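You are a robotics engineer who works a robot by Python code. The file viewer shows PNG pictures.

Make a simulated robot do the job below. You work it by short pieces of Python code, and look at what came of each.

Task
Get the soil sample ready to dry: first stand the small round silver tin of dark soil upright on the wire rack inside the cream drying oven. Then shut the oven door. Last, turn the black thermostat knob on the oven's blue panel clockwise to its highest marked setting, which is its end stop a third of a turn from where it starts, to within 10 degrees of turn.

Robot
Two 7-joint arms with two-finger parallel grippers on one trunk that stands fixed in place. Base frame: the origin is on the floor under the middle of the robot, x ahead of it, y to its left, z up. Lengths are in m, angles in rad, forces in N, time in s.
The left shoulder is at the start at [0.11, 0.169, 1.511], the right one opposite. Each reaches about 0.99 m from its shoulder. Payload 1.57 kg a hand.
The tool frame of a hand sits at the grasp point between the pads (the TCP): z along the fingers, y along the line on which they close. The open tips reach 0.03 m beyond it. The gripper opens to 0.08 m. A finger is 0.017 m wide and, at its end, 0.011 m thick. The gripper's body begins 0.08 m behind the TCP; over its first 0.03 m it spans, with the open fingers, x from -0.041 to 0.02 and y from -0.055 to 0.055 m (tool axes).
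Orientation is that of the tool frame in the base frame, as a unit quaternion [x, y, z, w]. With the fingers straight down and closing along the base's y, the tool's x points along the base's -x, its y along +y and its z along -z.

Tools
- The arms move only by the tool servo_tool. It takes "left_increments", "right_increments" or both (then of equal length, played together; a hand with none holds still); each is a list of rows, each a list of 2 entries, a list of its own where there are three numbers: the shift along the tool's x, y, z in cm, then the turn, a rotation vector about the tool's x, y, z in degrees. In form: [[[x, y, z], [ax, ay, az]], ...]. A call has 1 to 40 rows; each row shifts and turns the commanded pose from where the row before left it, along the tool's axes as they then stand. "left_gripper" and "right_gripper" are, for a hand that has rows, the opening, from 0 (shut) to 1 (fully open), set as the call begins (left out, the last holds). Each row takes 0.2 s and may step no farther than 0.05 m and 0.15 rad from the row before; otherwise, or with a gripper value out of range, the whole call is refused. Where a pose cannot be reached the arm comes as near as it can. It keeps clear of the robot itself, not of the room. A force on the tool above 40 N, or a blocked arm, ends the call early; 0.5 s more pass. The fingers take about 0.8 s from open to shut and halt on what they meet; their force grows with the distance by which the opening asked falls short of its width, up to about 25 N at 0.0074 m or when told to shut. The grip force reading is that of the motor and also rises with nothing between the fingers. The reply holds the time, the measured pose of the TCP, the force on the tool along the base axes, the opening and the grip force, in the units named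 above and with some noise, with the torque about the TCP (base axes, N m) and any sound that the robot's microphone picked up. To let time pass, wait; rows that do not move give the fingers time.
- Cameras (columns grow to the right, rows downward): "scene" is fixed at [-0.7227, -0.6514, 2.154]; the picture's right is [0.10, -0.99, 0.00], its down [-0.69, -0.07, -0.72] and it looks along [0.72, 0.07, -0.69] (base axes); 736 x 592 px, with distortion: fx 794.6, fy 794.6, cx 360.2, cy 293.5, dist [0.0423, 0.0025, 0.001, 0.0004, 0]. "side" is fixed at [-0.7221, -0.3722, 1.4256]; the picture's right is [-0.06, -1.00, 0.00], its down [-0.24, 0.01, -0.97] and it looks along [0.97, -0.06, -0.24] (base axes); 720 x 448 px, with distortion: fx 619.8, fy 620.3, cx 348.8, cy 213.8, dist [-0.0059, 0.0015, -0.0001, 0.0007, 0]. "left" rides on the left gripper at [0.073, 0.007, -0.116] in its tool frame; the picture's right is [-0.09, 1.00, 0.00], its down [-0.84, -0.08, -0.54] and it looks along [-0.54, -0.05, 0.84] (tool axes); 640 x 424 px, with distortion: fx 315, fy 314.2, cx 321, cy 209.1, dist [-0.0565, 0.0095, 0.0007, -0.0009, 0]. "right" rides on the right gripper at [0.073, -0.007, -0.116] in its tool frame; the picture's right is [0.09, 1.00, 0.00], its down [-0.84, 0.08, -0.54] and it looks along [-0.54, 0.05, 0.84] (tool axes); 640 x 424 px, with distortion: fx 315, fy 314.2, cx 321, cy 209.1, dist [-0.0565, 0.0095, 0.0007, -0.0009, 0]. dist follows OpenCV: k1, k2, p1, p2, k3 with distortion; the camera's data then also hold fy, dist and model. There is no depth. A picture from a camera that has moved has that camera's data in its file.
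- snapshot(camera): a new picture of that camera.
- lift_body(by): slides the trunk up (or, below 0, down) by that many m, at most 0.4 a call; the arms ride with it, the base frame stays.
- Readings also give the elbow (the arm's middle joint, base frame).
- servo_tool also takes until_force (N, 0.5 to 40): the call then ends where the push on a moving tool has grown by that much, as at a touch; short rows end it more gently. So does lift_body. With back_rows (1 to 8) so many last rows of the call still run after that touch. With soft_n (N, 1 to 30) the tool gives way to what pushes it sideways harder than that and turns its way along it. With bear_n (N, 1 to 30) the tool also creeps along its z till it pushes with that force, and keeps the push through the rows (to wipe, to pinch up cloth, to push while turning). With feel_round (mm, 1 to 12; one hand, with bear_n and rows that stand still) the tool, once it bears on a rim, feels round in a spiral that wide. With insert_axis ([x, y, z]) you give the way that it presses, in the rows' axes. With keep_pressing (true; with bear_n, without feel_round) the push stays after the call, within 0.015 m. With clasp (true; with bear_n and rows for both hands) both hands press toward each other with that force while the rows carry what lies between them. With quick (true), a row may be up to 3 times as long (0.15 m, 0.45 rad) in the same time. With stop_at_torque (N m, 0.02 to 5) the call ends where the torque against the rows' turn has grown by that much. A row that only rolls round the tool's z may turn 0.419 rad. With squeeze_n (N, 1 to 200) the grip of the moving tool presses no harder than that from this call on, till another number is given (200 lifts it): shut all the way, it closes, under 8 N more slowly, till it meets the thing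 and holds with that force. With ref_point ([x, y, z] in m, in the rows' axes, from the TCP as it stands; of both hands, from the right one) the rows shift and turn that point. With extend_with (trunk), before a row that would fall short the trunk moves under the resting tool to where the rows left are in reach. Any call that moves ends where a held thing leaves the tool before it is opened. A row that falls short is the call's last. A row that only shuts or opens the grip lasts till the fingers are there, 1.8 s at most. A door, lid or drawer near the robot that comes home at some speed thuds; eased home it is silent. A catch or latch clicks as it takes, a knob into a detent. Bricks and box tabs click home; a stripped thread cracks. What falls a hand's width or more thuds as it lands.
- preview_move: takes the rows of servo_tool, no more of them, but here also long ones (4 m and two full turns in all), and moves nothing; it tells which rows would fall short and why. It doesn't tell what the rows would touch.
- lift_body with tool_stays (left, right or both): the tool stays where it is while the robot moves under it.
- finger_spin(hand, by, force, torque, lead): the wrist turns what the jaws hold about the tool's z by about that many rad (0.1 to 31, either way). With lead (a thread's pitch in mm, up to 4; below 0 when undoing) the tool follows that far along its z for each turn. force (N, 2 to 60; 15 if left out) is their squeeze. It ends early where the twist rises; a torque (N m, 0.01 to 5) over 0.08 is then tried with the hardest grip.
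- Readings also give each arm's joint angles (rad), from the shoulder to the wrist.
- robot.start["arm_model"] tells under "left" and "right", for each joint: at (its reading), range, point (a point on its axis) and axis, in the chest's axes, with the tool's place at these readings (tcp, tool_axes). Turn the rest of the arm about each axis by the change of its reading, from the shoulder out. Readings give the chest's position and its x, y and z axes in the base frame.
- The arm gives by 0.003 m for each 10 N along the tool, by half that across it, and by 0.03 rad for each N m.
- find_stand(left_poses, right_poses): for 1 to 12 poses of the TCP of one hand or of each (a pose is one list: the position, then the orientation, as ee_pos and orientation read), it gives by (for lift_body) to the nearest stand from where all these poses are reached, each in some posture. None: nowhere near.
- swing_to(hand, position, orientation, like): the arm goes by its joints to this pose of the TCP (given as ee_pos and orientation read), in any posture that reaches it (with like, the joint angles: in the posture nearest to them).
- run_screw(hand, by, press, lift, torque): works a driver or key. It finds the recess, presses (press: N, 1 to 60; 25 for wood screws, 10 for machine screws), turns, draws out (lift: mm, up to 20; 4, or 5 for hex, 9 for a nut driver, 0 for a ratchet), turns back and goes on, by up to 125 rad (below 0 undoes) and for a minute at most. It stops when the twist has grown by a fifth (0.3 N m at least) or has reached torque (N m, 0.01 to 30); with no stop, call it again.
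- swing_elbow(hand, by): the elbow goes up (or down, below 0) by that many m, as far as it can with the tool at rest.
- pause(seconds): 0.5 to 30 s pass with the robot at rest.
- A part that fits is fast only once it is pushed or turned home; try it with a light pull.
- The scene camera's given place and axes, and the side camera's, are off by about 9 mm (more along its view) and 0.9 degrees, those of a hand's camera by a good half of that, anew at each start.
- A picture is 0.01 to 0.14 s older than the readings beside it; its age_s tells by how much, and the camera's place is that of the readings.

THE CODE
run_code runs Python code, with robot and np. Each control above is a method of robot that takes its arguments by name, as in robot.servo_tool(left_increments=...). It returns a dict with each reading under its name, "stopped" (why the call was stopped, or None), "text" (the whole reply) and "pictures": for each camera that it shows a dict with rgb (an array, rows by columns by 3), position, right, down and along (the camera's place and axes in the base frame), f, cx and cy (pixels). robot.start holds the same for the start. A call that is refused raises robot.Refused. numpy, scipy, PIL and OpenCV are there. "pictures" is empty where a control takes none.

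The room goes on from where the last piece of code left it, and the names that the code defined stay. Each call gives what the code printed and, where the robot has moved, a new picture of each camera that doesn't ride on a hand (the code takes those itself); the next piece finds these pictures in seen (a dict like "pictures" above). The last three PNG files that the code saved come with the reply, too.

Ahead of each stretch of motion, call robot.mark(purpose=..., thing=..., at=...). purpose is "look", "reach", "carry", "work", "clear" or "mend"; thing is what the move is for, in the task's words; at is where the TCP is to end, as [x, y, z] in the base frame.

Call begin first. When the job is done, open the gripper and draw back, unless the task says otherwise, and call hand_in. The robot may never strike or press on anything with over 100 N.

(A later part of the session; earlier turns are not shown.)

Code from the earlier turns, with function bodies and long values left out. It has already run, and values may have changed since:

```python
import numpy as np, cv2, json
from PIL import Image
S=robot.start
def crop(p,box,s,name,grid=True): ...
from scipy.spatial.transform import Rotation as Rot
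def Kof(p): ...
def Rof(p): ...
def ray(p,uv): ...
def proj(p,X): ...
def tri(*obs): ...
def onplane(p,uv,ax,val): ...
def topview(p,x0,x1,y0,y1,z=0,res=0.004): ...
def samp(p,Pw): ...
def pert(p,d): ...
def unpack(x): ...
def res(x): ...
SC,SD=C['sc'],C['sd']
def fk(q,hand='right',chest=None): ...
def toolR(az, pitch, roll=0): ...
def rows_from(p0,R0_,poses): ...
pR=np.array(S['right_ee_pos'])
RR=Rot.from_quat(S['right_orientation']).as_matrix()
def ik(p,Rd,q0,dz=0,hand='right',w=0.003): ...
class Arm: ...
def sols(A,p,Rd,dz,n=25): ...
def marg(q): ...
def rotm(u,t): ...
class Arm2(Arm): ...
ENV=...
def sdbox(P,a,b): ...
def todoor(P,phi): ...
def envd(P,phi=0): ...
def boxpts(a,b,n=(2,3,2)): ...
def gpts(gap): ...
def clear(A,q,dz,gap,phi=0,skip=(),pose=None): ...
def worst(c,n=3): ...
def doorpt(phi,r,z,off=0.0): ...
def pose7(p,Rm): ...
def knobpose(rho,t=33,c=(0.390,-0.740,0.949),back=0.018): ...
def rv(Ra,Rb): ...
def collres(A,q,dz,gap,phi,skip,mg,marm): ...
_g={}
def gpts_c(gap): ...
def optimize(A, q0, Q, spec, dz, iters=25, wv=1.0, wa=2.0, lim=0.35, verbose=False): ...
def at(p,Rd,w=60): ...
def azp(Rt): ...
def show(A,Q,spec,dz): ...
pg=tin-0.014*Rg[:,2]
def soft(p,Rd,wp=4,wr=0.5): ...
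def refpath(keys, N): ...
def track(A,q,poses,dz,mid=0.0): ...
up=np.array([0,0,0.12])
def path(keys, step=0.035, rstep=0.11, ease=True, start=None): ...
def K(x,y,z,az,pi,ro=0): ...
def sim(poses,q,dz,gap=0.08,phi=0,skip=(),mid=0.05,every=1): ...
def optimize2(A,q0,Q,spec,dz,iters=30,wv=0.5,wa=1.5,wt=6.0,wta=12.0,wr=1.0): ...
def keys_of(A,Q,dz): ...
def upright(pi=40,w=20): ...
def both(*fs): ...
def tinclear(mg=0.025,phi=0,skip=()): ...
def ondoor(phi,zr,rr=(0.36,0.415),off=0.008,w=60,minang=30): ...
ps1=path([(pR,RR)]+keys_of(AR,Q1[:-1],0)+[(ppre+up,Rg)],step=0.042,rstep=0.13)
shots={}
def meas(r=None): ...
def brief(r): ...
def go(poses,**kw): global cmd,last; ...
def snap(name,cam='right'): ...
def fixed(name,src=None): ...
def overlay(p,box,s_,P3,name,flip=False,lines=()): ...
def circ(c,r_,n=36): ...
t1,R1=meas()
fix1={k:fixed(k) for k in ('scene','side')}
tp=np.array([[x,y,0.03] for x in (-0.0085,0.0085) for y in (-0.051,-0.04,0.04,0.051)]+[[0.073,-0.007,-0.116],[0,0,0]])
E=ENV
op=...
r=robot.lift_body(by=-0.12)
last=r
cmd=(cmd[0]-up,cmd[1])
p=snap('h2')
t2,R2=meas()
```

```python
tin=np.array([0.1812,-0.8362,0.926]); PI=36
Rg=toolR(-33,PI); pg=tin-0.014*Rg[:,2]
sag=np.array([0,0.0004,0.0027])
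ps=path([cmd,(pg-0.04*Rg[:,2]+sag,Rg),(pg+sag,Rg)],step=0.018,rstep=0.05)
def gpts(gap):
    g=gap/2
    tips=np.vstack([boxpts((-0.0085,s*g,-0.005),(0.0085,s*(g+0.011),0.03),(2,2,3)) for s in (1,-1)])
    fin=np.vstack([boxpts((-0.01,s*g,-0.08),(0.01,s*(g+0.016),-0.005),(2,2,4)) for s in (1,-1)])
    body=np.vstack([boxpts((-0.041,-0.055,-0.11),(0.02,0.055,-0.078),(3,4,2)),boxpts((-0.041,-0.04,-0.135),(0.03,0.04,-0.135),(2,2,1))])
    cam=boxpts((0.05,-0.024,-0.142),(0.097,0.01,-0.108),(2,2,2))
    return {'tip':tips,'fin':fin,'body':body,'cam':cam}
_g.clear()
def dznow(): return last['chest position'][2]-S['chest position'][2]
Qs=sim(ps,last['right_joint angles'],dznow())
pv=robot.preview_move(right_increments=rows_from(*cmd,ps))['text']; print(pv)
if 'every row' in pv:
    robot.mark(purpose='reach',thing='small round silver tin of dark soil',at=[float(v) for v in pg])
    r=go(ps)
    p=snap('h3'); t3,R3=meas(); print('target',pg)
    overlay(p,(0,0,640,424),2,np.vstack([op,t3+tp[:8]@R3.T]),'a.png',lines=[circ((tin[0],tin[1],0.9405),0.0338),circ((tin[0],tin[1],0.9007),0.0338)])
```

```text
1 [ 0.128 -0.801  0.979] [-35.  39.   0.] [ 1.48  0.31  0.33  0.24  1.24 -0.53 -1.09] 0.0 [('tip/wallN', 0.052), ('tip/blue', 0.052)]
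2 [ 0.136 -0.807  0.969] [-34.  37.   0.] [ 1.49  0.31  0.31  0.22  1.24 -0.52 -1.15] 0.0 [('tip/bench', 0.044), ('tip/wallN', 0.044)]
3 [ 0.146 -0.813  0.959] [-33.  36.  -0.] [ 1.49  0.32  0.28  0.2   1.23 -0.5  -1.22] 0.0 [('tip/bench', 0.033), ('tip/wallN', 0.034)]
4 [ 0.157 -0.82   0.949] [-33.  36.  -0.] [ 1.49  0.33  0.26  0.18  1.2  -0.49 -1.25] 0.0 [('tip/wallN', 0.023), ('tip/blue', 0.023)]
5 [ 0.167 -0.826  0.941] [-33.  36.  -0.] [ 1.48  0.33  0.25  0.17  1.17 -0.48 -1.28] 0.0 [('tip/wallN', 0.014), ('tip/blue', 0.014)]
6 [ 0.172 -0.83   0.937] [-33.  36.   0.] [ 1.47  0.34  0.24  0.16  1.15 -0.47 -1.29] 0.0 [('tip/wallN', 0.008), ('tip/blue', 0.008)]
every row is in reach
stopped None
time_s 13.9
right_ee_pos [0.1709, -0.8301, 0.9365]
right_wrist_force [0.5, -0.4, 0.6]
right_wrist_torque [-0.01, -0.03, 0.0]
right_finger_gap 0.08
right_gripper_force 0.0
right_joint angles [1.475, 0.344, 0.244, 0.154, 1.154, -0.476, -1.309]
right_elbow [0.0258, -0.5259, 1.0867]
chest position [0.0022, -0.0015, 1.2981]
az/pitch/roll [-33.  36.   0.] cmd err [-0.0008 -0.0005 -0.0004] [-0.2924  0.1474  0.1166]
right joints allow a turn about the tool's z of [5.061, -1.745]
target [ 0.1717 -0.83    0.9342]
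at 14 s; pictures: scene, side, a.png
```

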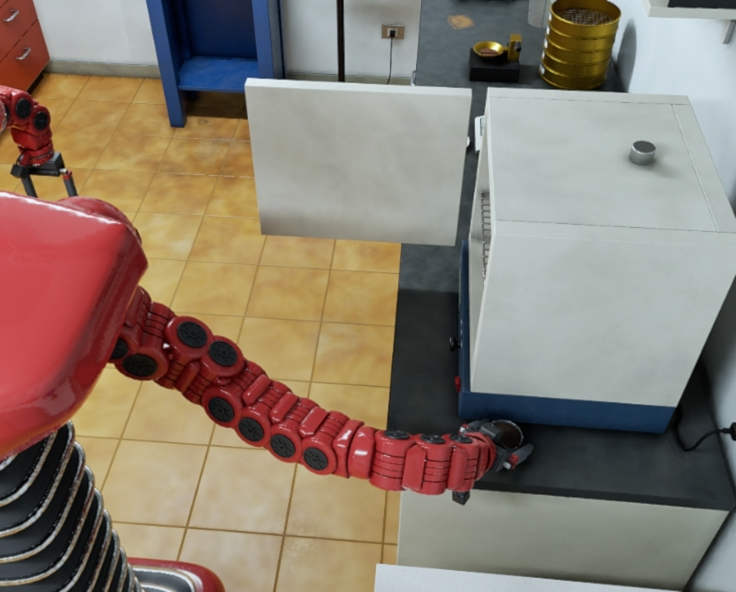

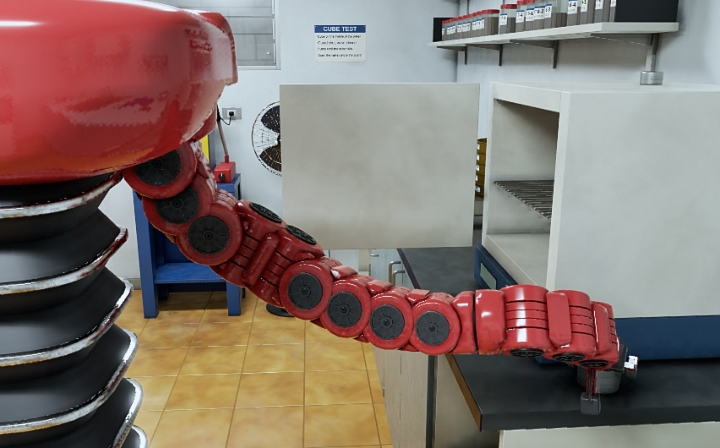

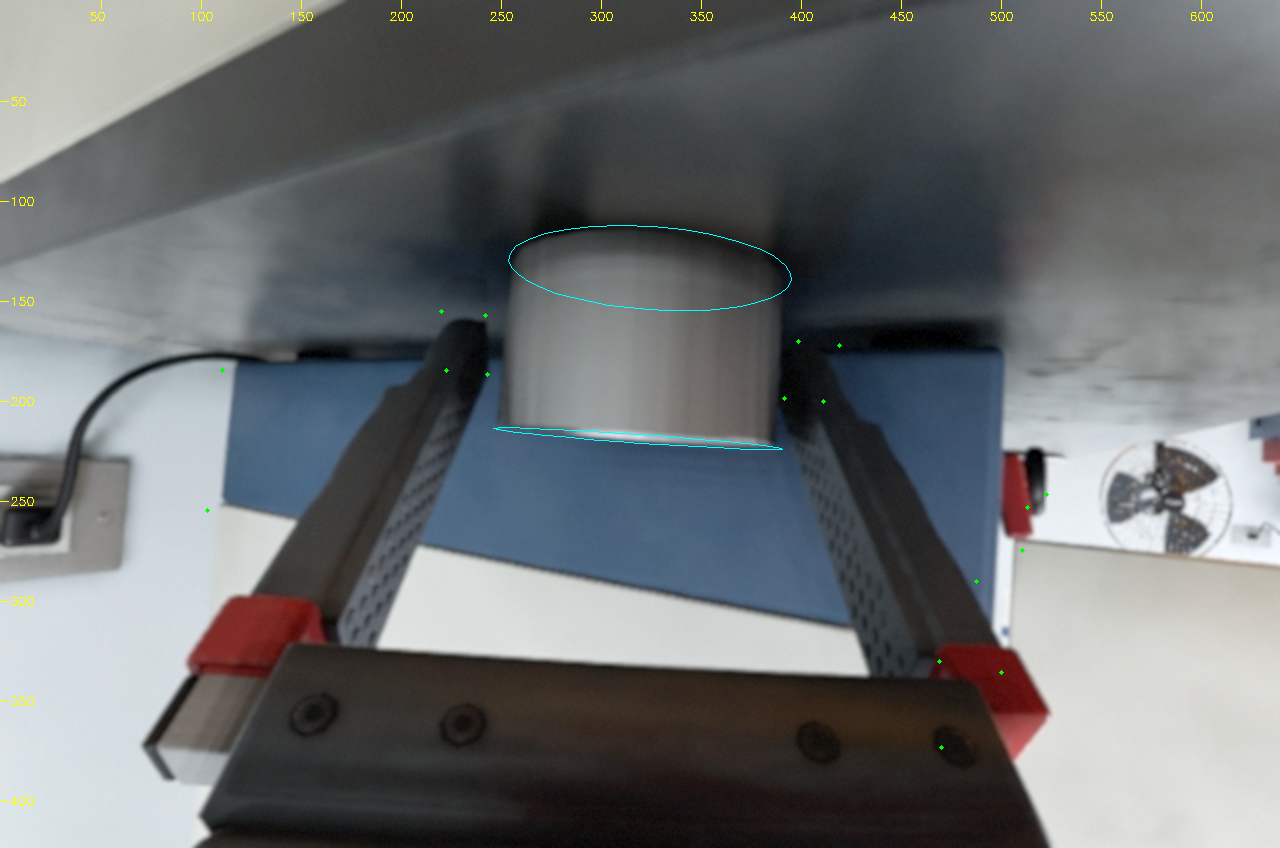

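```python
p=snap('h3b'); print(p['position'],shots['h3']['position'],shots['h2']['position'],p['age_s'])
overlay(p,(200,90,440,250),5,[],'a.png',lines=[circ((tin[0],tin[1],0.9405),0.0338),circ((tin[0],tin[1],0.9007),0.0338)])
fx=fixed('scene'); overlay(fx,(460,390,560,480),10,t3+tp@R3.T,'b.png',lines=[circ((tin[0],tin[1],0.9405),0.0338)])
fx=fixed('side'); overlay(fx,(560,330,660,420),10,t3+tp@R3.T,'c.png',lines=[circ((tin[0],tin[1],0.9405),0.0338),circ((tin[0],tin[1],0.9007),0.0338)])
```

```text
[ 0.0511 -0.7602  0.9447] [ 0.0511 -0.7602  0.9447] [ 0.0078 -0.7259  1.0015] 0.018
at 14 s; pictures: a.png, b.png, c.png
```

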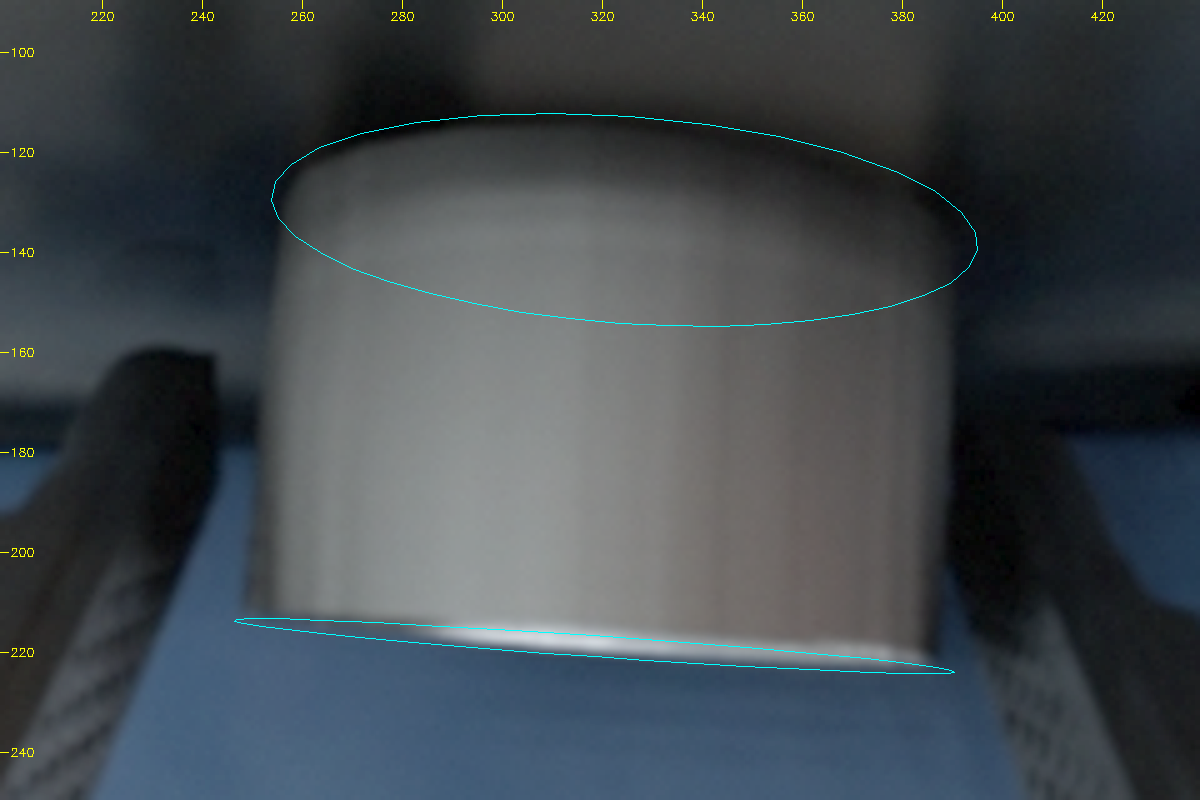

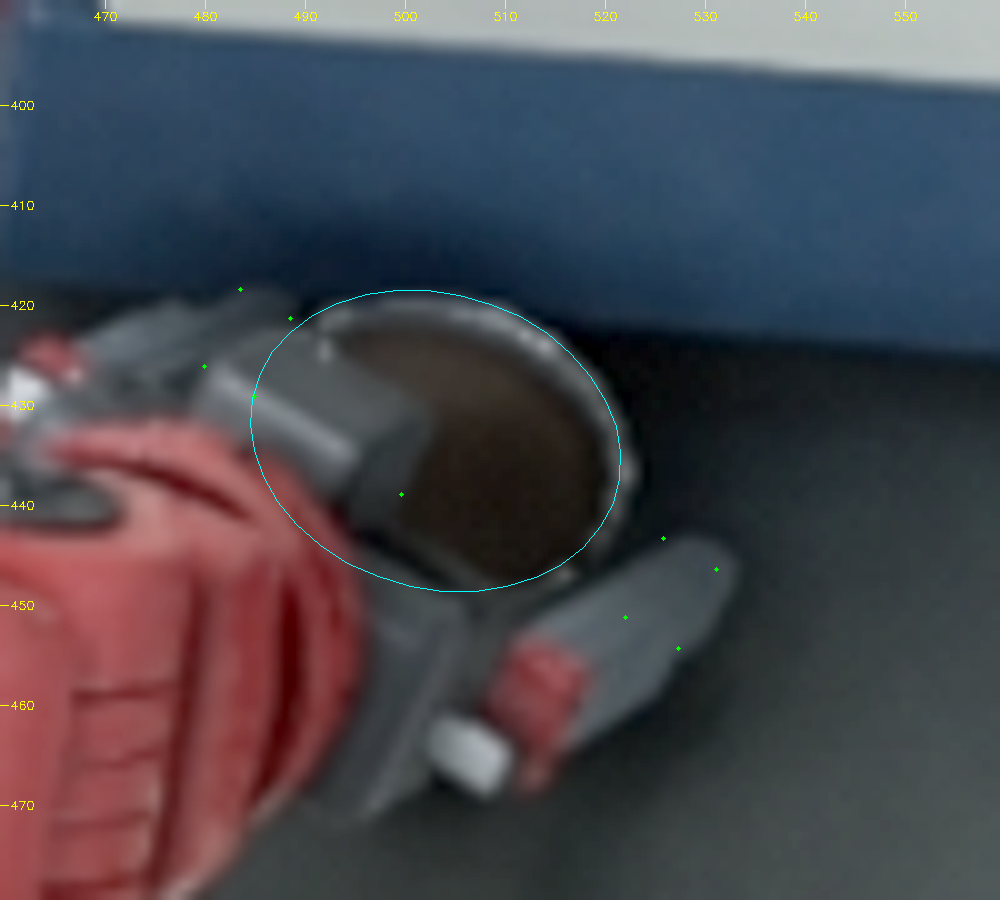

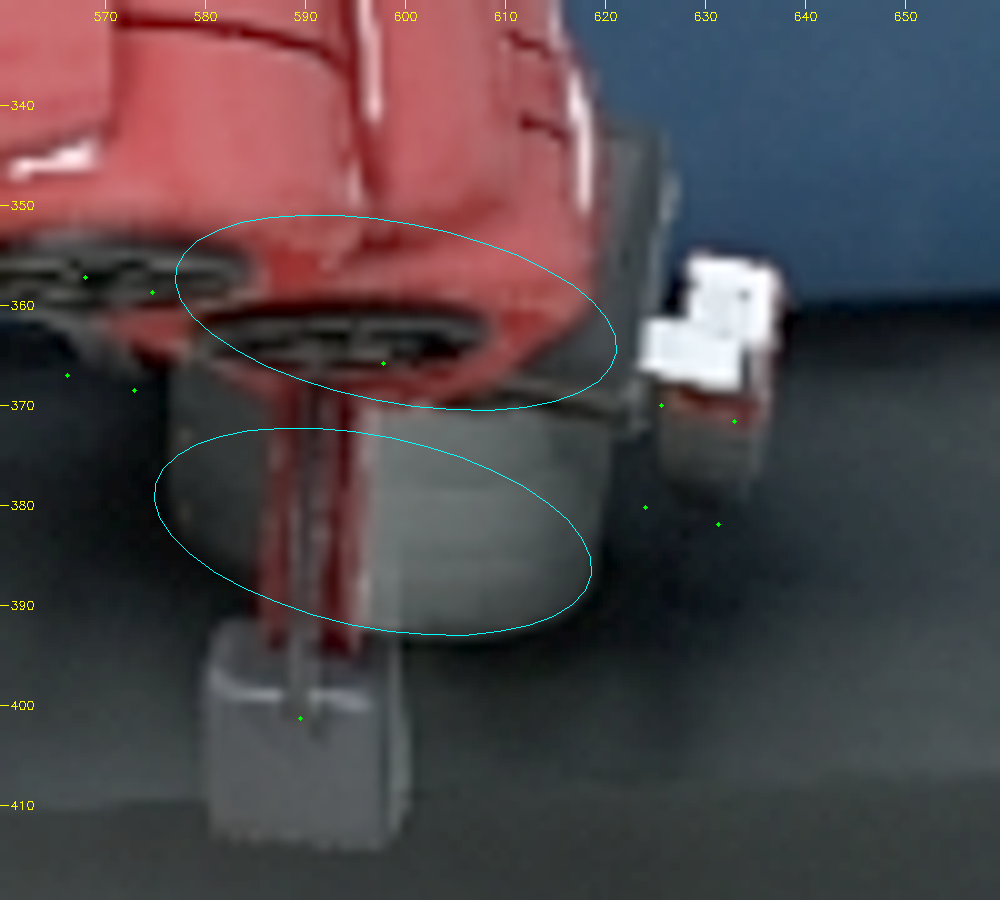

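```python
r=go([cmd],right_gripper=0.0,squeeze_n=18)
p=snap('h4'); t4,R4=meas()
overlay(p,(200,90,440,250),5,[],'a.png')
```

```text
stopped None
time_s 15.3
right_ee_pos [0.1706, -0.8301, 0.9368]
right_wrist_force [0.1, 0.7, 1.7]
right_wrist_torque [-0.06, -0.05, 0.06]
right_finger_gap 0.0655
right_gripper_force 15.0
right_joint angles [1.475, 0.344, 0.244, 0.152, 1.152, -0.476, -1.309]
right_elbow [0.0269, -0.5264, 1.0845]
chest position [0.0023, -0.0013, 1.2981]
az/pitch/roll [-32.  36.   0.] cmd err [-0.0011 -0.0005 -0.0001] [-0.4403  0.1617  0.0686]
left_mean force [-0.04, 0.2, -0.27]
right_mean force [0.29, -0.03, -0.07]
right joints allow a turn about the tool's z of [5.061, -1.745]
at 15 s; pictures: scene, side, a.png
```

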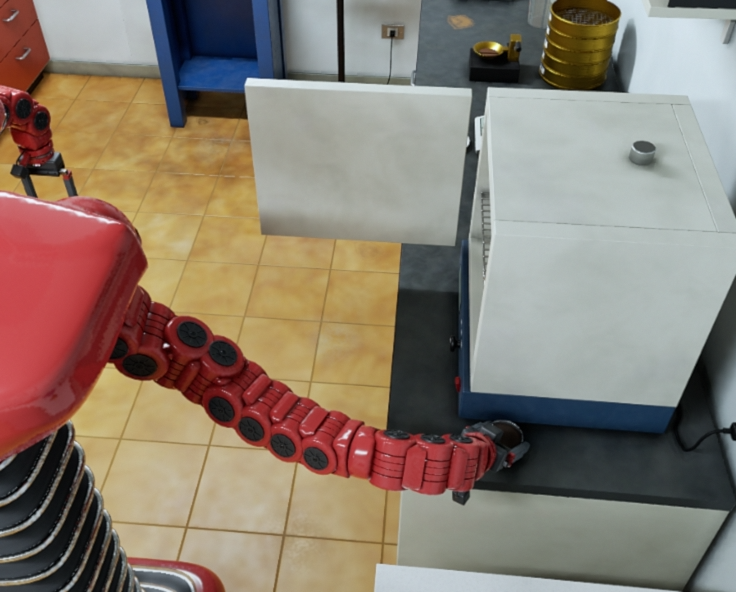

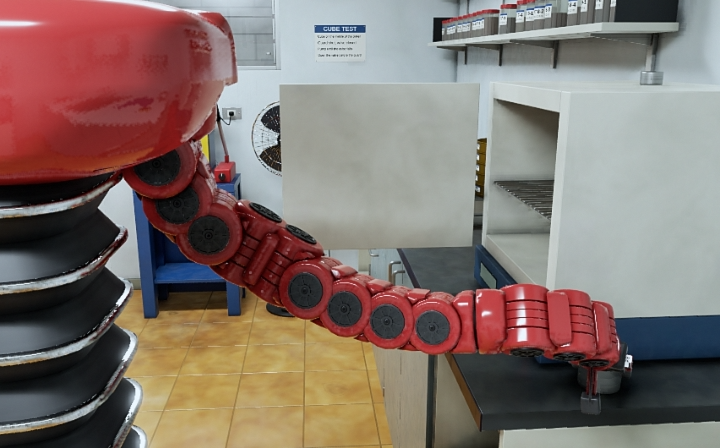

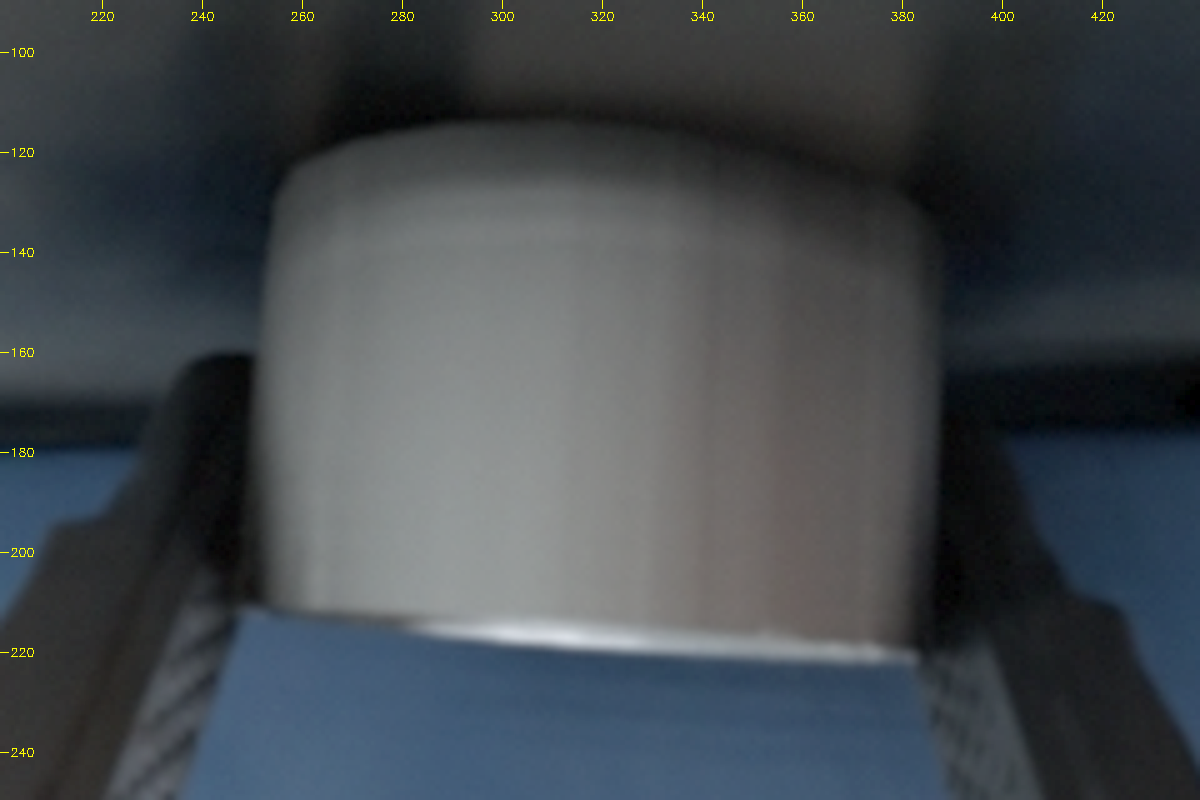

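```python
def tinclear(mg=0.025,phi=0,skip=()):
    def f(t,Rt):
        c=t+0.014*Rt[:,2]; a=np.linspace(0,2*np.pi,8,endpoint=False); P=np.vstack([c+np.c_[0.034*np.cos(a),0.034*np.sin(a),np.full(8,z)] for z in (-0.028,0.012)])
        return np.array([0 if e in skip else 30*np.sqrt(np.sum(np.maximum(mg-d,0)**2)) for e,d in envd(P,phi).items()])
    return f
def tind(t,Rt):
    c=t+0.014*Rt[:,2]; P=np.vstack([circ(c+[0,0,z],0.034,16) for z in (-0.028,0.012)]); d={e:v.min() for e,v in envd(P).items()}; k=min(d,key=d.get); return k,round(float(d[k]),3)
c0=(cmd[0]+up,cmd[1])
Rk=toolR(-64,PI); pk=np.array([0.44,-0.86,0])-0.014*Rk[:,2]; pk[2]=1.153+0.036
hd=np.array([Rk[0,2],Rk[1,2],0]); hd/=np.linalg.norm(hd)
pm=pk-0.135*hd+[0,0,0.032]; Rm_=toolR(-54,PI); print(pk,pm)
keys=[c0,K(0.160,-0.785,1.095,-34,PI),K(0.175,-0.715,1.145,-37,PI),K(0.235,-0.682,1.19,-42,PI),K(0.315,-0.69,1.215,-48,PI),(pm,Rm_)]
ps=path(keys,step=0.028,rstep=0.08); n1=len(ps)
ps_in=path([(pm,Rm_),(pk+[0,0,0.015],Rk)],step=0.02)
Qs=sim(ps+ps_in,last['right_joint angles'],dznow()+0.12,gap=0.066); print([tind(*p_) for p_ in ps+ps_in])
print(robot.preview_move(right_increments=rows_from(*c0,ps+ps_in))['text'])
```

```text
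[ 0.435  -0.8498  1.189 ] [ 0.3759 -0.7285  1.221 ]
1 [ 0.168 -0.821  1.065] [-33.  36.   0.] [ 1.44  0.32  0.28  0.18  1.21 -0.48 -1.24] 0.0 [('tip/wallN', 0.016), ('tip/floor', 0.028)]
2 [ 0.162 -0.805  1.079] [-34.  36.   0.] [ 1.42  0.29  0.32  0.22  1.29 -0.5  -1.14] 0.0 [('tip/wallN', 0.021), ('tip/floor', 0.04)]
3 [ 0.16  -0.784  1.096] [-34.  36.   0.] [ 1.42  0.26  0.37  0.27  1.38 -0.5  -1.01] 0.0 [('tip/wallN', 0.025), ('fin/wallN', 0.051)]
4 [ 0.162 -0.762  1.111] [-35.  36.   0.] [ 1.44  0.24  0.41  0.32  1.47 -0.5  -0.89] 0.0 [('tip/wallN', 0.034), ('tip/rack', 0.059)]
5 [ 0.166 -0.74   1.125] [-35.  36.   0.] [ 1.47  0.21  0.44  0.37  1.54 -0.5  -0.76] 0.0 [('tip/wallN', 0.047), ('tip/rack', 0.062)]
6 [ 0.173 -0.719  1.141] [-37.  36.   0.] [ 1.51  0.2   0.46  0.41  1.59 -0.49 -0.62] 0.0 [('tip/wallN', 0.056), ('tip/rack', 0.06)]
7 [ 0.185 -0.703  1.158] [-38.  36.   0.] [ 1.54  0.19  0.48  0.45  1.61 -0.48 -0.47] 0.0 [('tip/wallN', 0.051), ('tip/rack', 0.055)]
8 [ 0.204 -0.691  1.172] [-40.  36.   0.] [ 1.55  0.19  0.5   0.49  1.6  -0.47 -0.32] 0.0 [('tip/wallN', 0.044), ('tip/rack', 0.05)]
9 [ 0.226 -0.683  1.185] [-41.  36.   0.] [ 1.54  0.19  0.5   0.52  1.57 -0.47 -0.17] 0.0 [('tip/wallN', 0.039), ('tip/rack', 0.051)]
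10 [ 0.25  -0.682  1.196] [-43.  36.   0.] [ 1.49  0.2   0.51  0.53  1.5  -0.47 -0.04] 0.0 [('tip/wallN', 0.037), ('fin/wallN', 0.054)]
11 [ 0.275 -0.684  1.205] [-45.  36.   0.] [ 1.42  0.2   0.51  0.54  1.43 -0.47  0.07] 0.0 [('tip/wallN', 0.035), ('fin/wallN', 0.051)]
12 [ 0.301 -0.688  1.212] [-47.  36.   0.] [ 1.33  0.21  0.51  0.54  1.34 -0.48  0.17] 0.0 [('tip/wallN', 0.039), ('fin/wallN', 0.049)]
13 [ 0.326 -0.693  1.217] [-49.  36.   0.] [ 1.24  0.21  0.51  0.54  1.24 -0.49  0.25] 0.0 [('fin/wallN', 0.05), ('tip/wallN', 0.052)]
14 [ 0.349 -0.706  1.219] [-51.  36.   0.] [ 1.12  0.22  0.51  0.52  1.13 -0.5   0.28] 0.0 [('tip/rack', 0.052), ('fin/wallN', 0.056)]
15 [ 0.367 -0.72   1.221] [-53.  36.   0.] [ 1.03  0.23  0.5   0.49  1.03 -0.51  0.27] 0.0 [('tip/rack', 0.046), ('body/wallN', 0.059)]
16 [ 0.376 -0.728  1.221] [-54.  36.   0.] [ 0.98  0.24  0.49  0.48  0.97 -0.51  0.26] 0.0 [('tip/rack', 0.044), ('body/top', 0.056)]
17 [ 0.379 -0.736  1.22 ] [-55.  36.   0.] [ 0.96  0.24  0.48  0.47  0.93 -0.51  0.24] 0.0 [('tip/rack', 0.043), ('body/top', 0.052)]
18 [ 0.386 -0.749  1.218] [-56.  36.   0.] [ 0.91  0.25  0.46  0.45  0.86 -0.5   0.21] 0.0 [('tip/rack', 0.041), ('body/top', 0.046)]
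19 [ 0.394 -0.765  1.216] [-57.  36.   0.] [ 0.86  0.26  0.45  0.42  0.78 -0.5   0.17] 0.0 [('tip/rack', 0.038), ('body/top', 0.038)]
20 [ 0.402 -0.781  1.214] [-58.  36.   0.] [ 0.82  0.28  0.43  0.39  0.7  -0.49  0.13] 0.0 [('body/top', 0.03), ('tip/rack', 0.036)]
21 [ 0.409 -0.797  1.211] [-60.  36.   0.] [ 0.79  0.29  0.41  0.36  0.62 -0.47  0.09] 0.0 [('body/top', 0.028), ('tip/rack', 0.034)]
22 [ 0.417 -0.813  1.209] [-61.  36.   0.] [ 0.76  0.31  0.38  0.33  0.53 -0.46  0.05] 0.0 [('body/top', 0.02), ('tip/rack', 0.032)]
23 [ 0.425 -0.829  1.207] [-62.  36.   0.] [ 0.75  0.34  0.35  0.3   0.44 -0.44  0.02] 0.0 [('body/top', 0.018), ('arm/top', 0.021)]
24 [ 0.432 -0.843  1.205] [-63.  36.   0.] [ 0.75  0.36  0.32  0.27  0.37 -0.42 -0.01] 0.0 [('arm/top', 0.013), ('body/top', 0.019)]
25 [ 0.435 -0.85   1.204] [-64.  36.   0.] [ 0.75  0.37  0.31  0.25  0.33 -0.41 -0.02] 0.0 [('arm/top', 0.009), ('body/top', 0.02)]
[('wallN', 0.021), ('wallN', 0.027), ('wallN', 0.029), ('wallN', 0.027), ('wallN', 0.028), ('wallN', 0.034), ('wallN', 0.039), ('wallN', 0.043), ('wallN', 0.047), ('wallN', 0.047), ('wallN', 0.048), ('wallN', 0.052), ('rack', 0.051), ('rack', 0.043), ('rack', 0.035), ('rack', 0.033), ('rack', 0.031), ('rack', 0.029), ('rack', 0.027), ('rack', 0.024), ('rack', 0.022), ('rack', 0.02), ('rack', 0.018), ('rack', 0.016), ('rack', 0.015)]
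every row is in reach
at 15 s; pictures: scene, side
```

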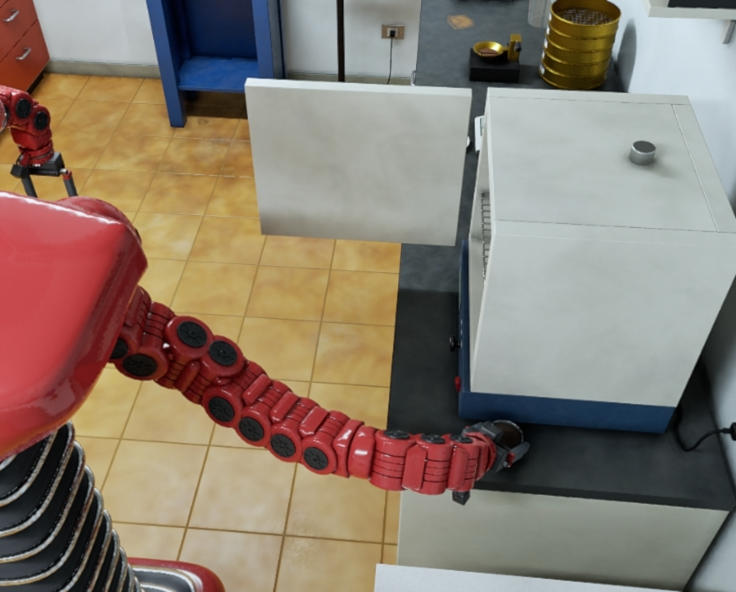

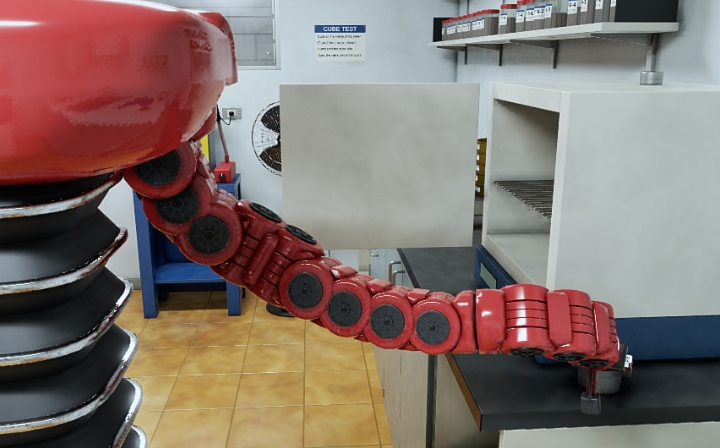

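```python
robot.mark(purpose='carry',thing='small round silver tin of dark soil',at=[float(v) for v in pk])
r=robot.lift_body(by=0.12); last=r; cmd=c0; brief(r)
p5=snap('h5')
if r['stopped'] is None and r['right_finger_gap']>0.063 and abs(r['right_ee_pos'][2]-c0[0][2])<0.008:
    r=go(ps)
p=snap('h6'); t6,R6=meas()
overlay(p5,(0,0,640,424),2,[],'a.png',flip=True)
overlay(p,(0,0,640,424),2,[],'b.png',lines=[np.array([[0.267,-0.78,1.152],[0.4,-0.78,1.152],[0.5,-0.78,1.152],[0.635,-0.78,1.152],[0.635,-0.9,1.152],[0.635,-1.1,1.152]])])
```

```text
stopped None
time_s 17.5
right_ee_pos [0.1698, -0.8299, 1.0556]
right_wrist_force [0.5, 0.5, -1.2]
right_wrist_torque [-0.02, 0.0, 0.01]
right_finger_gap 0.0655
right_gripper_force 14.6
right_joint angles [1.48, 0.34, 0.241, 0.159, 1.148, -0.478, -1.295]
right_elbow [0.0252, -0.5257, 1.2047]
chest position [0.002, -0.0015, 1.4171]
az/pitch/roll [-33.  36.   0.] cmd err [-0.0019 -0.0003 -0.0013] [-0.2635  0.2454  0.1019]
stopped None
time_s 21.2
right_ee_pos [0.375, -0.7276, 1.2205]
right_wrist_force [-0.4, 0.2, -1.4]
right_wrist_torque [0.01, 0.02, -0.02]
right_finger_gap 0.0655
right_gripper_force 14.8
right_joint angles [1.012, 0.234, 0.475, 0.485, 0.969, -0.511, 0.257]
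right_elbow [0.129, -0.473, 1.25]
chest position [0.0037, -0.0028, 1.4213]
az/pitch/roll [-54.  36.   0.] cmd err [-0.0009  0.0009 -0.0005] [-0.2179  0.1833 -0.0119]
right joints allow a turn about the tool's z of [3.665, -3.142]
at 21 s; pictures: scene, side, a.png, b.png
```

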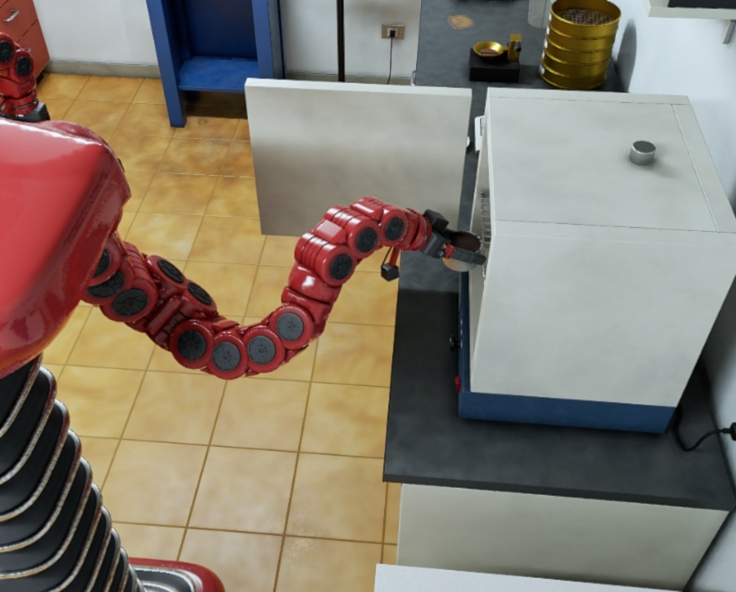

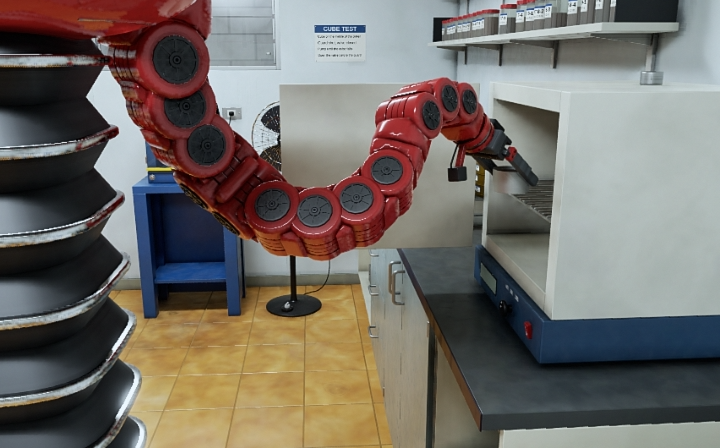

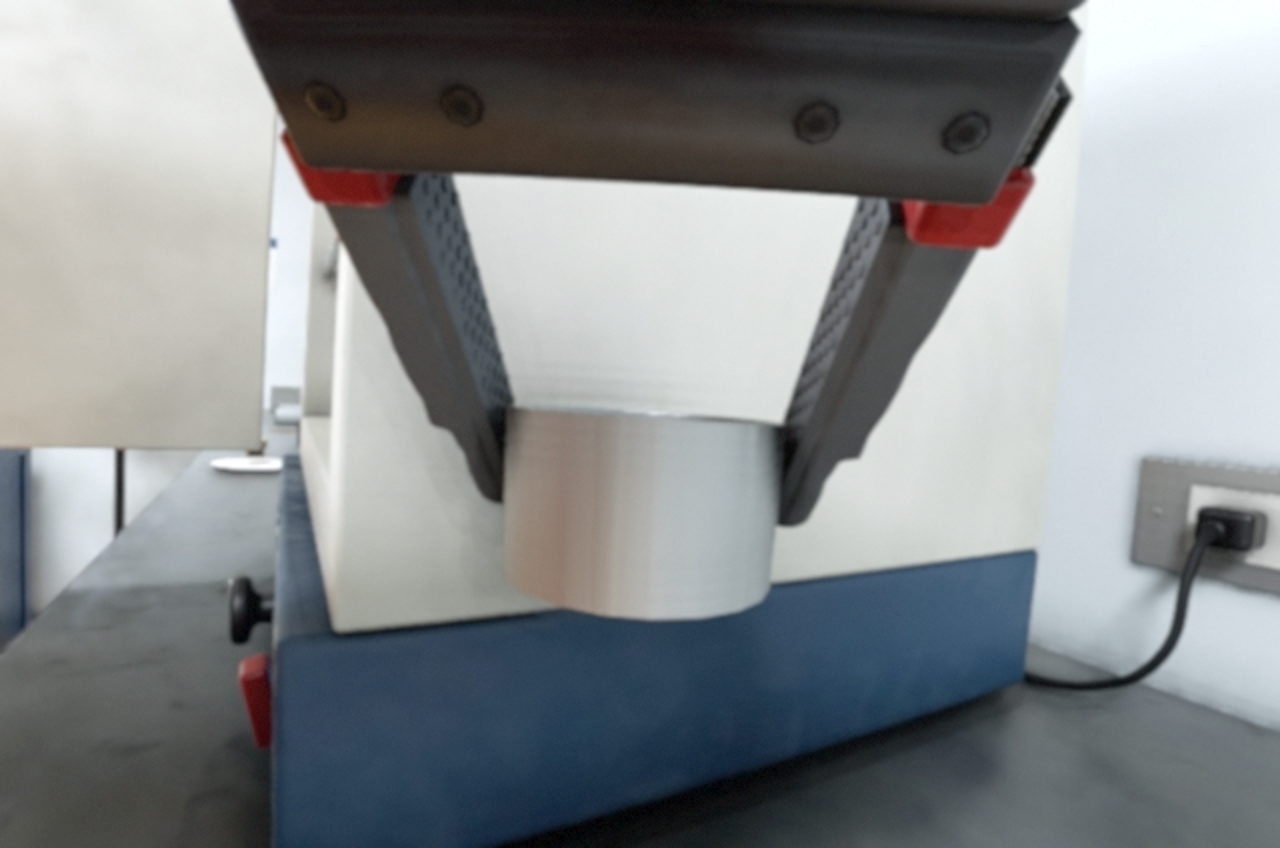

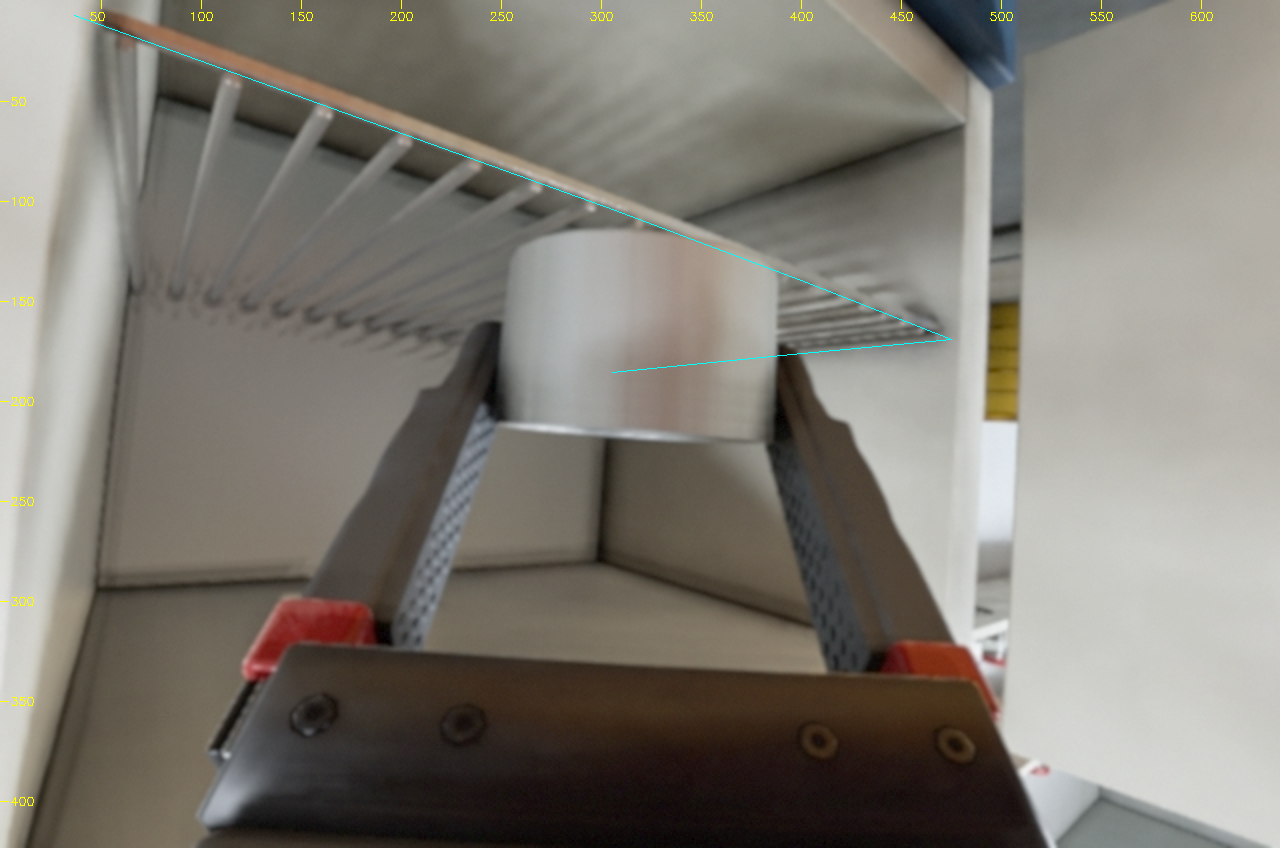

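```python
p=shots['h6']; pc=pert(p,np.array([0,0,-0.007,0,0,0]))
W_=[(62,20),(115,41),(161,57),(202,71),(237,83),(267,93),(295,103),(319,112)]
for q_ in (p,pc): print(np.array([onplane(q_,u,2,1.153) for u in W_]).T)
print('back ends',np.array([onplane(pc,u,2,1.153) for u in [(68,143),(88,146),(106,149),(124,152),(141,155),(157,158)]]).T)
overlay(fixed('side'),(420,60,580,230),6,[],'a.png')
overlay(fixed('scene'),(380,170,510,300),8,[],'b.png')
```

```text
[[ 0.2753  0.2947  0.3143  0.3343  0.3538  0.3724  0.3923  0.4119]
 [-0.7814 -0.784  -0.7841 -0.7838 -0.7833 -0.7824 -0.7822 -0.7824]
 [ 1.153   1.153   1.153   1.153   1.153   1.153   1.153   1.153 ]]
[[ 0.2709  0.2904  0.3101  0.3302  0.3498  0.3684  0.3885  0.4082]
 [-0.7769 -0.7795 -0.7796 -0.7793 -0.7788 -0.7779 -0.7776 -0.7779]
 [ 1.153   1.153   1.153   1.153   1.153   1.153   1.153   1.153 ]]
back ends [[ 0.2707  0.2905  0.3093  0.3289  0.3486  0.3685]
 [-1.0795 -1.0764 -1.0756 -1.0747 -1.0751 -1.0767]
 [ 1.153   1.153   1.153   1.153   1.153   1.153 ]]
at 21 s; pictures: a.png, b.png
```

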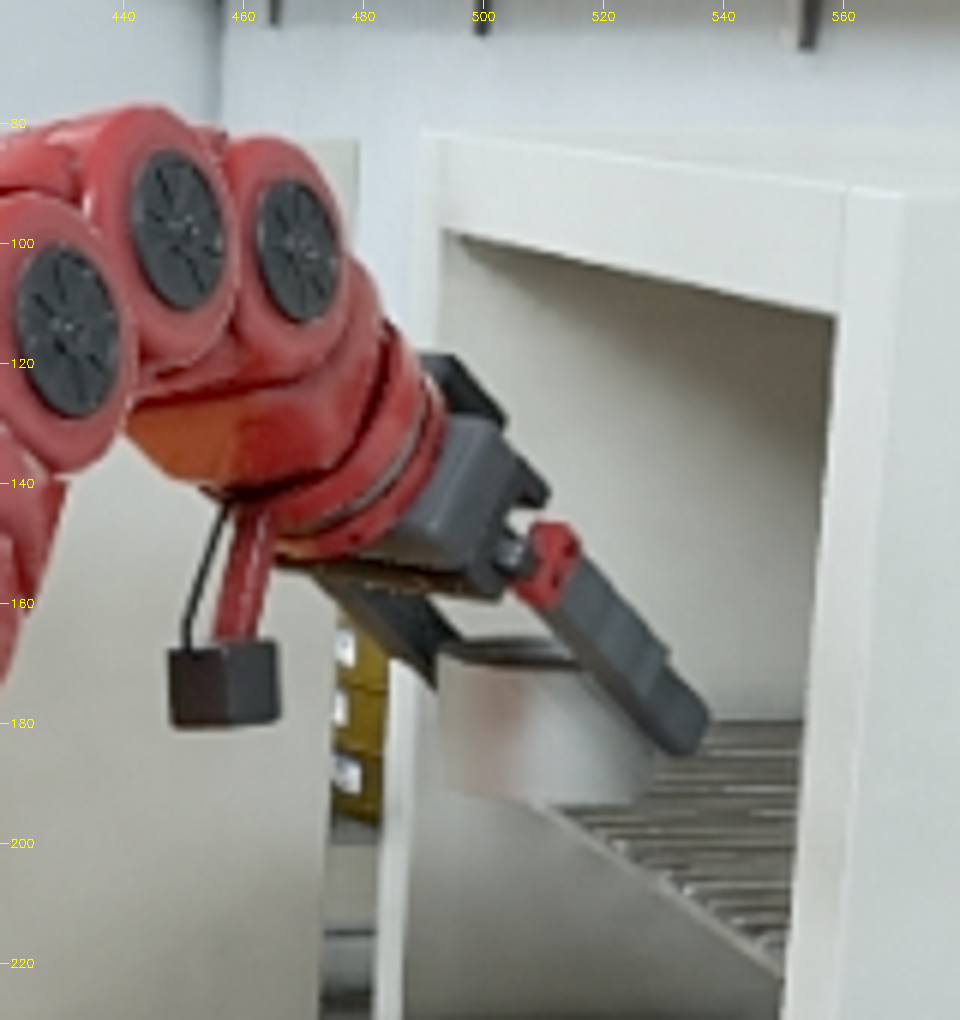

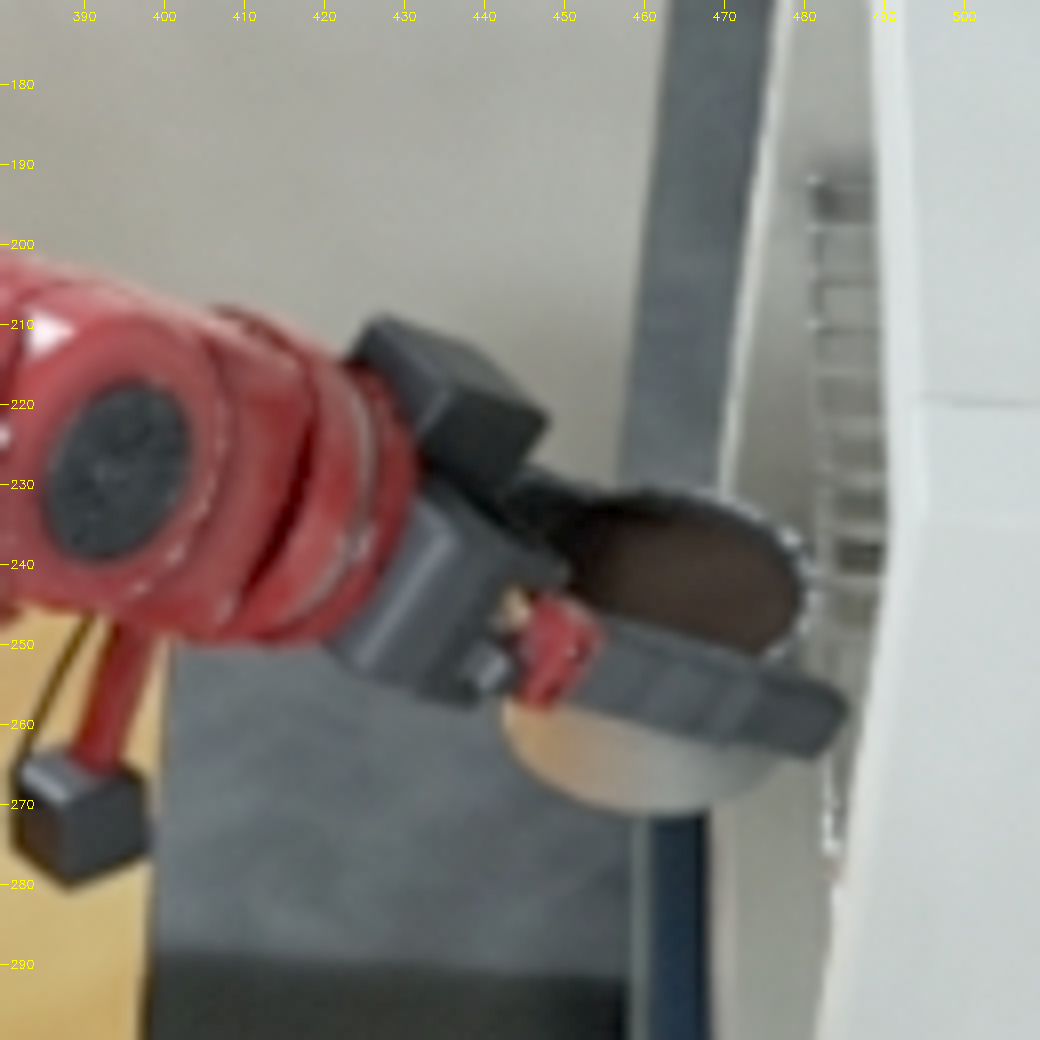

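```python
pk=np.array([0.442,-0.858,0])-0.014*Rk[:,2]; pk[2]=1.191
ps=path([cmd,(pk-0.04*hd+[0,0,0.019],toolR(-61,PI)),(pk+[0,0,0.010],Rk)],step=0.02)
Qs=sim(ps,last['right_joint angles'],dznow(),gap=0.066,every=2); print([tind(*p_) for p_ in ps])
robot.mark(purpose='carry',thing='small round silver tin of dark soil',at=[float(v) for v in pk])
r=go(ps)
if r['stopped'] is None:
    start=cmd
    r=go([(start[0]-[0,0,0.0016*k],Rk) for k in range(1,12)],until_force=2.5)
    print(r['text'])
p=snap('h7'); overlay(p,(0,0,640,424),2,[],'a.png',flip=True)
```

```text
1 [ 0.38  -0.736  1.221] [-55.  36.   0.] [ 0.97  0.24  0.47  0.47  0.91 -0.51  0.24] 0.0 [('tip/rack', 0.043), ('body/top', 0.052)]
3 [ 0.395 -0.765  1.218] [-57.  36.   0.] [ 0.87  0.26  0.44  0.42  0.77 -0.5   0.17] 0.0 [('body/top', 0.038), ('tip/rack', 0.04)]
5 [ 0.411 -0.796  1.213] [-60.  36.   0.] [ 0.79  0.29  0.4   0.36  0.6  -0.47  0.1 ] 0.0 [('body/top', 0.027), ('tip/rack', 0.035)]
7 [ 0.427 -0.828  1.207] [-62.  36.   0.] [ 0.75  0.33  0.35  0.3   0.44 -0.44  0.03] 0.0 [('body/top', 0.018), ('arm/top', 0.022)]
9 [ 0.437 -0.848  1.201] [-64.  36.   0.] [ 0.75  0.37  0.3   0.25  0.32 -0.4  -0.01] 0.0 [('arm/top', 0.013), ('body/top', 0.023)]
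[('rack', 0.031), ('rack', 0.03), ('rack', 0.028), ('rack', 0.026), ('rack', 0.024), ('rack', 0.021), ('rack', 0.017), ('rack', 0.014), ('rack', 0.012)]
stopped None
time_s 23.7
right_ee_pos [0.4368, -0.8473, 1.199]
right_wrist_force [-0.2, -0.3, -1.5]
right_wrist_torque [0.01, -0.01, -0.02]
right_finger_gap 0.0655
right_gripper_force 15.5
right_joint angles [0.583, 0.372, 0.426, 0.215, 0.452, -0.38, -0.061]
right_elbow [0.2692, -0.4956, 1.2789]
chest position [0.004, -0.003, 1.4213]
az/pitch/roll [-64.  36.   0.] cmd err [-0.0002  0.0005 -0.002 ] [-0.094  -0.0865  0.0723]
right joints allow a turn about the tool's z of [3.491, -2.967]
stopped stopped in row 11 (right hand): the force on the tool changed by as much as was asked; the commanded pose now lies on the row's line, as far along as the tool got
time_s 26.3
right_ee_pos [0.4347, -0.8465, 1.1893]
right_wrist_force [0.2, -1.0, -1.0]
right_wrist_torque [0.05, -0.03, 0.01]
right_finger_gap 0.0655
right_gripper_force 14.8
right_joint angles [0.585, 0.365, 0.424, 0.213, 0.461, -0.372, -0.059]
right_elbow [0.2699, -0.4964, 1.2727]
chest position [0.0041, -0.0029, 1.4213]
az/pitch/roll [-64.  36.   0.] cmd err [-0.0023  0.0013  0.0059] [-0.2947  0.0659  0.1064]
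right joints allow a turn about the tool's z of [3.491, -2.967]
stopped in row 11 (right hand) the force on the tool changed by as much as was asked; the commanded pose now lies on the row's line, as far along as the tool got
time_s: 26.3
left_ee_pos: [0.6549, 0.1669, 1.164]
left_orientation: [0.0, 1.0, 0.001, -0.001]
left_wrist_force: [0.1, 0.3, -0.6]
left_wrist_torque: [0.02, -0.02, 0.02]
left_finger_gap: 0.0797
left_gripper_force: 0.1
left_joint angles: [0.916, 0.592, -0.595, 0.061, 0.197, -0.628, 0.33]
left_elbow: [0.4667, 0.2339, 1.4108]
right_ee_pos: [0.4347, -0.8465, 1.1893]
right_orientation: [0.472, 0.756, -0.238, 0.386]
right_wrist_force: [0.2, -1.0, -1.0]
right_wrist_torque: [0.05, -0.03, 0.01]
right_finger_gap: 0.0655
right_gripper_force: 14.8
right_joint angles: [0.585, 0.365, 0.424, 0.213, 0.461, -0.372, -0.059]
right_elbow: [0.2699, -0.4964, 1.2727]
right joints allow a turn about the tool's z of: [3.491, -2.967]
trunk travel left (down, up): [-0.821, 0.069]
chest position: [0.0041, -0.0029, 1.4213]
chest axes: [[1.0, 0.0, -0.0029], [0.0, 1.0, 0.0011], [0.0029, -0.0011, 1.0]]
stopped in row 11 (right hand): the force on the tool changed by as much as was asked; the commanded pose now lies on the row's line, as far along as the tool got
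at 26 s; pictures: scene, side, a.png
```

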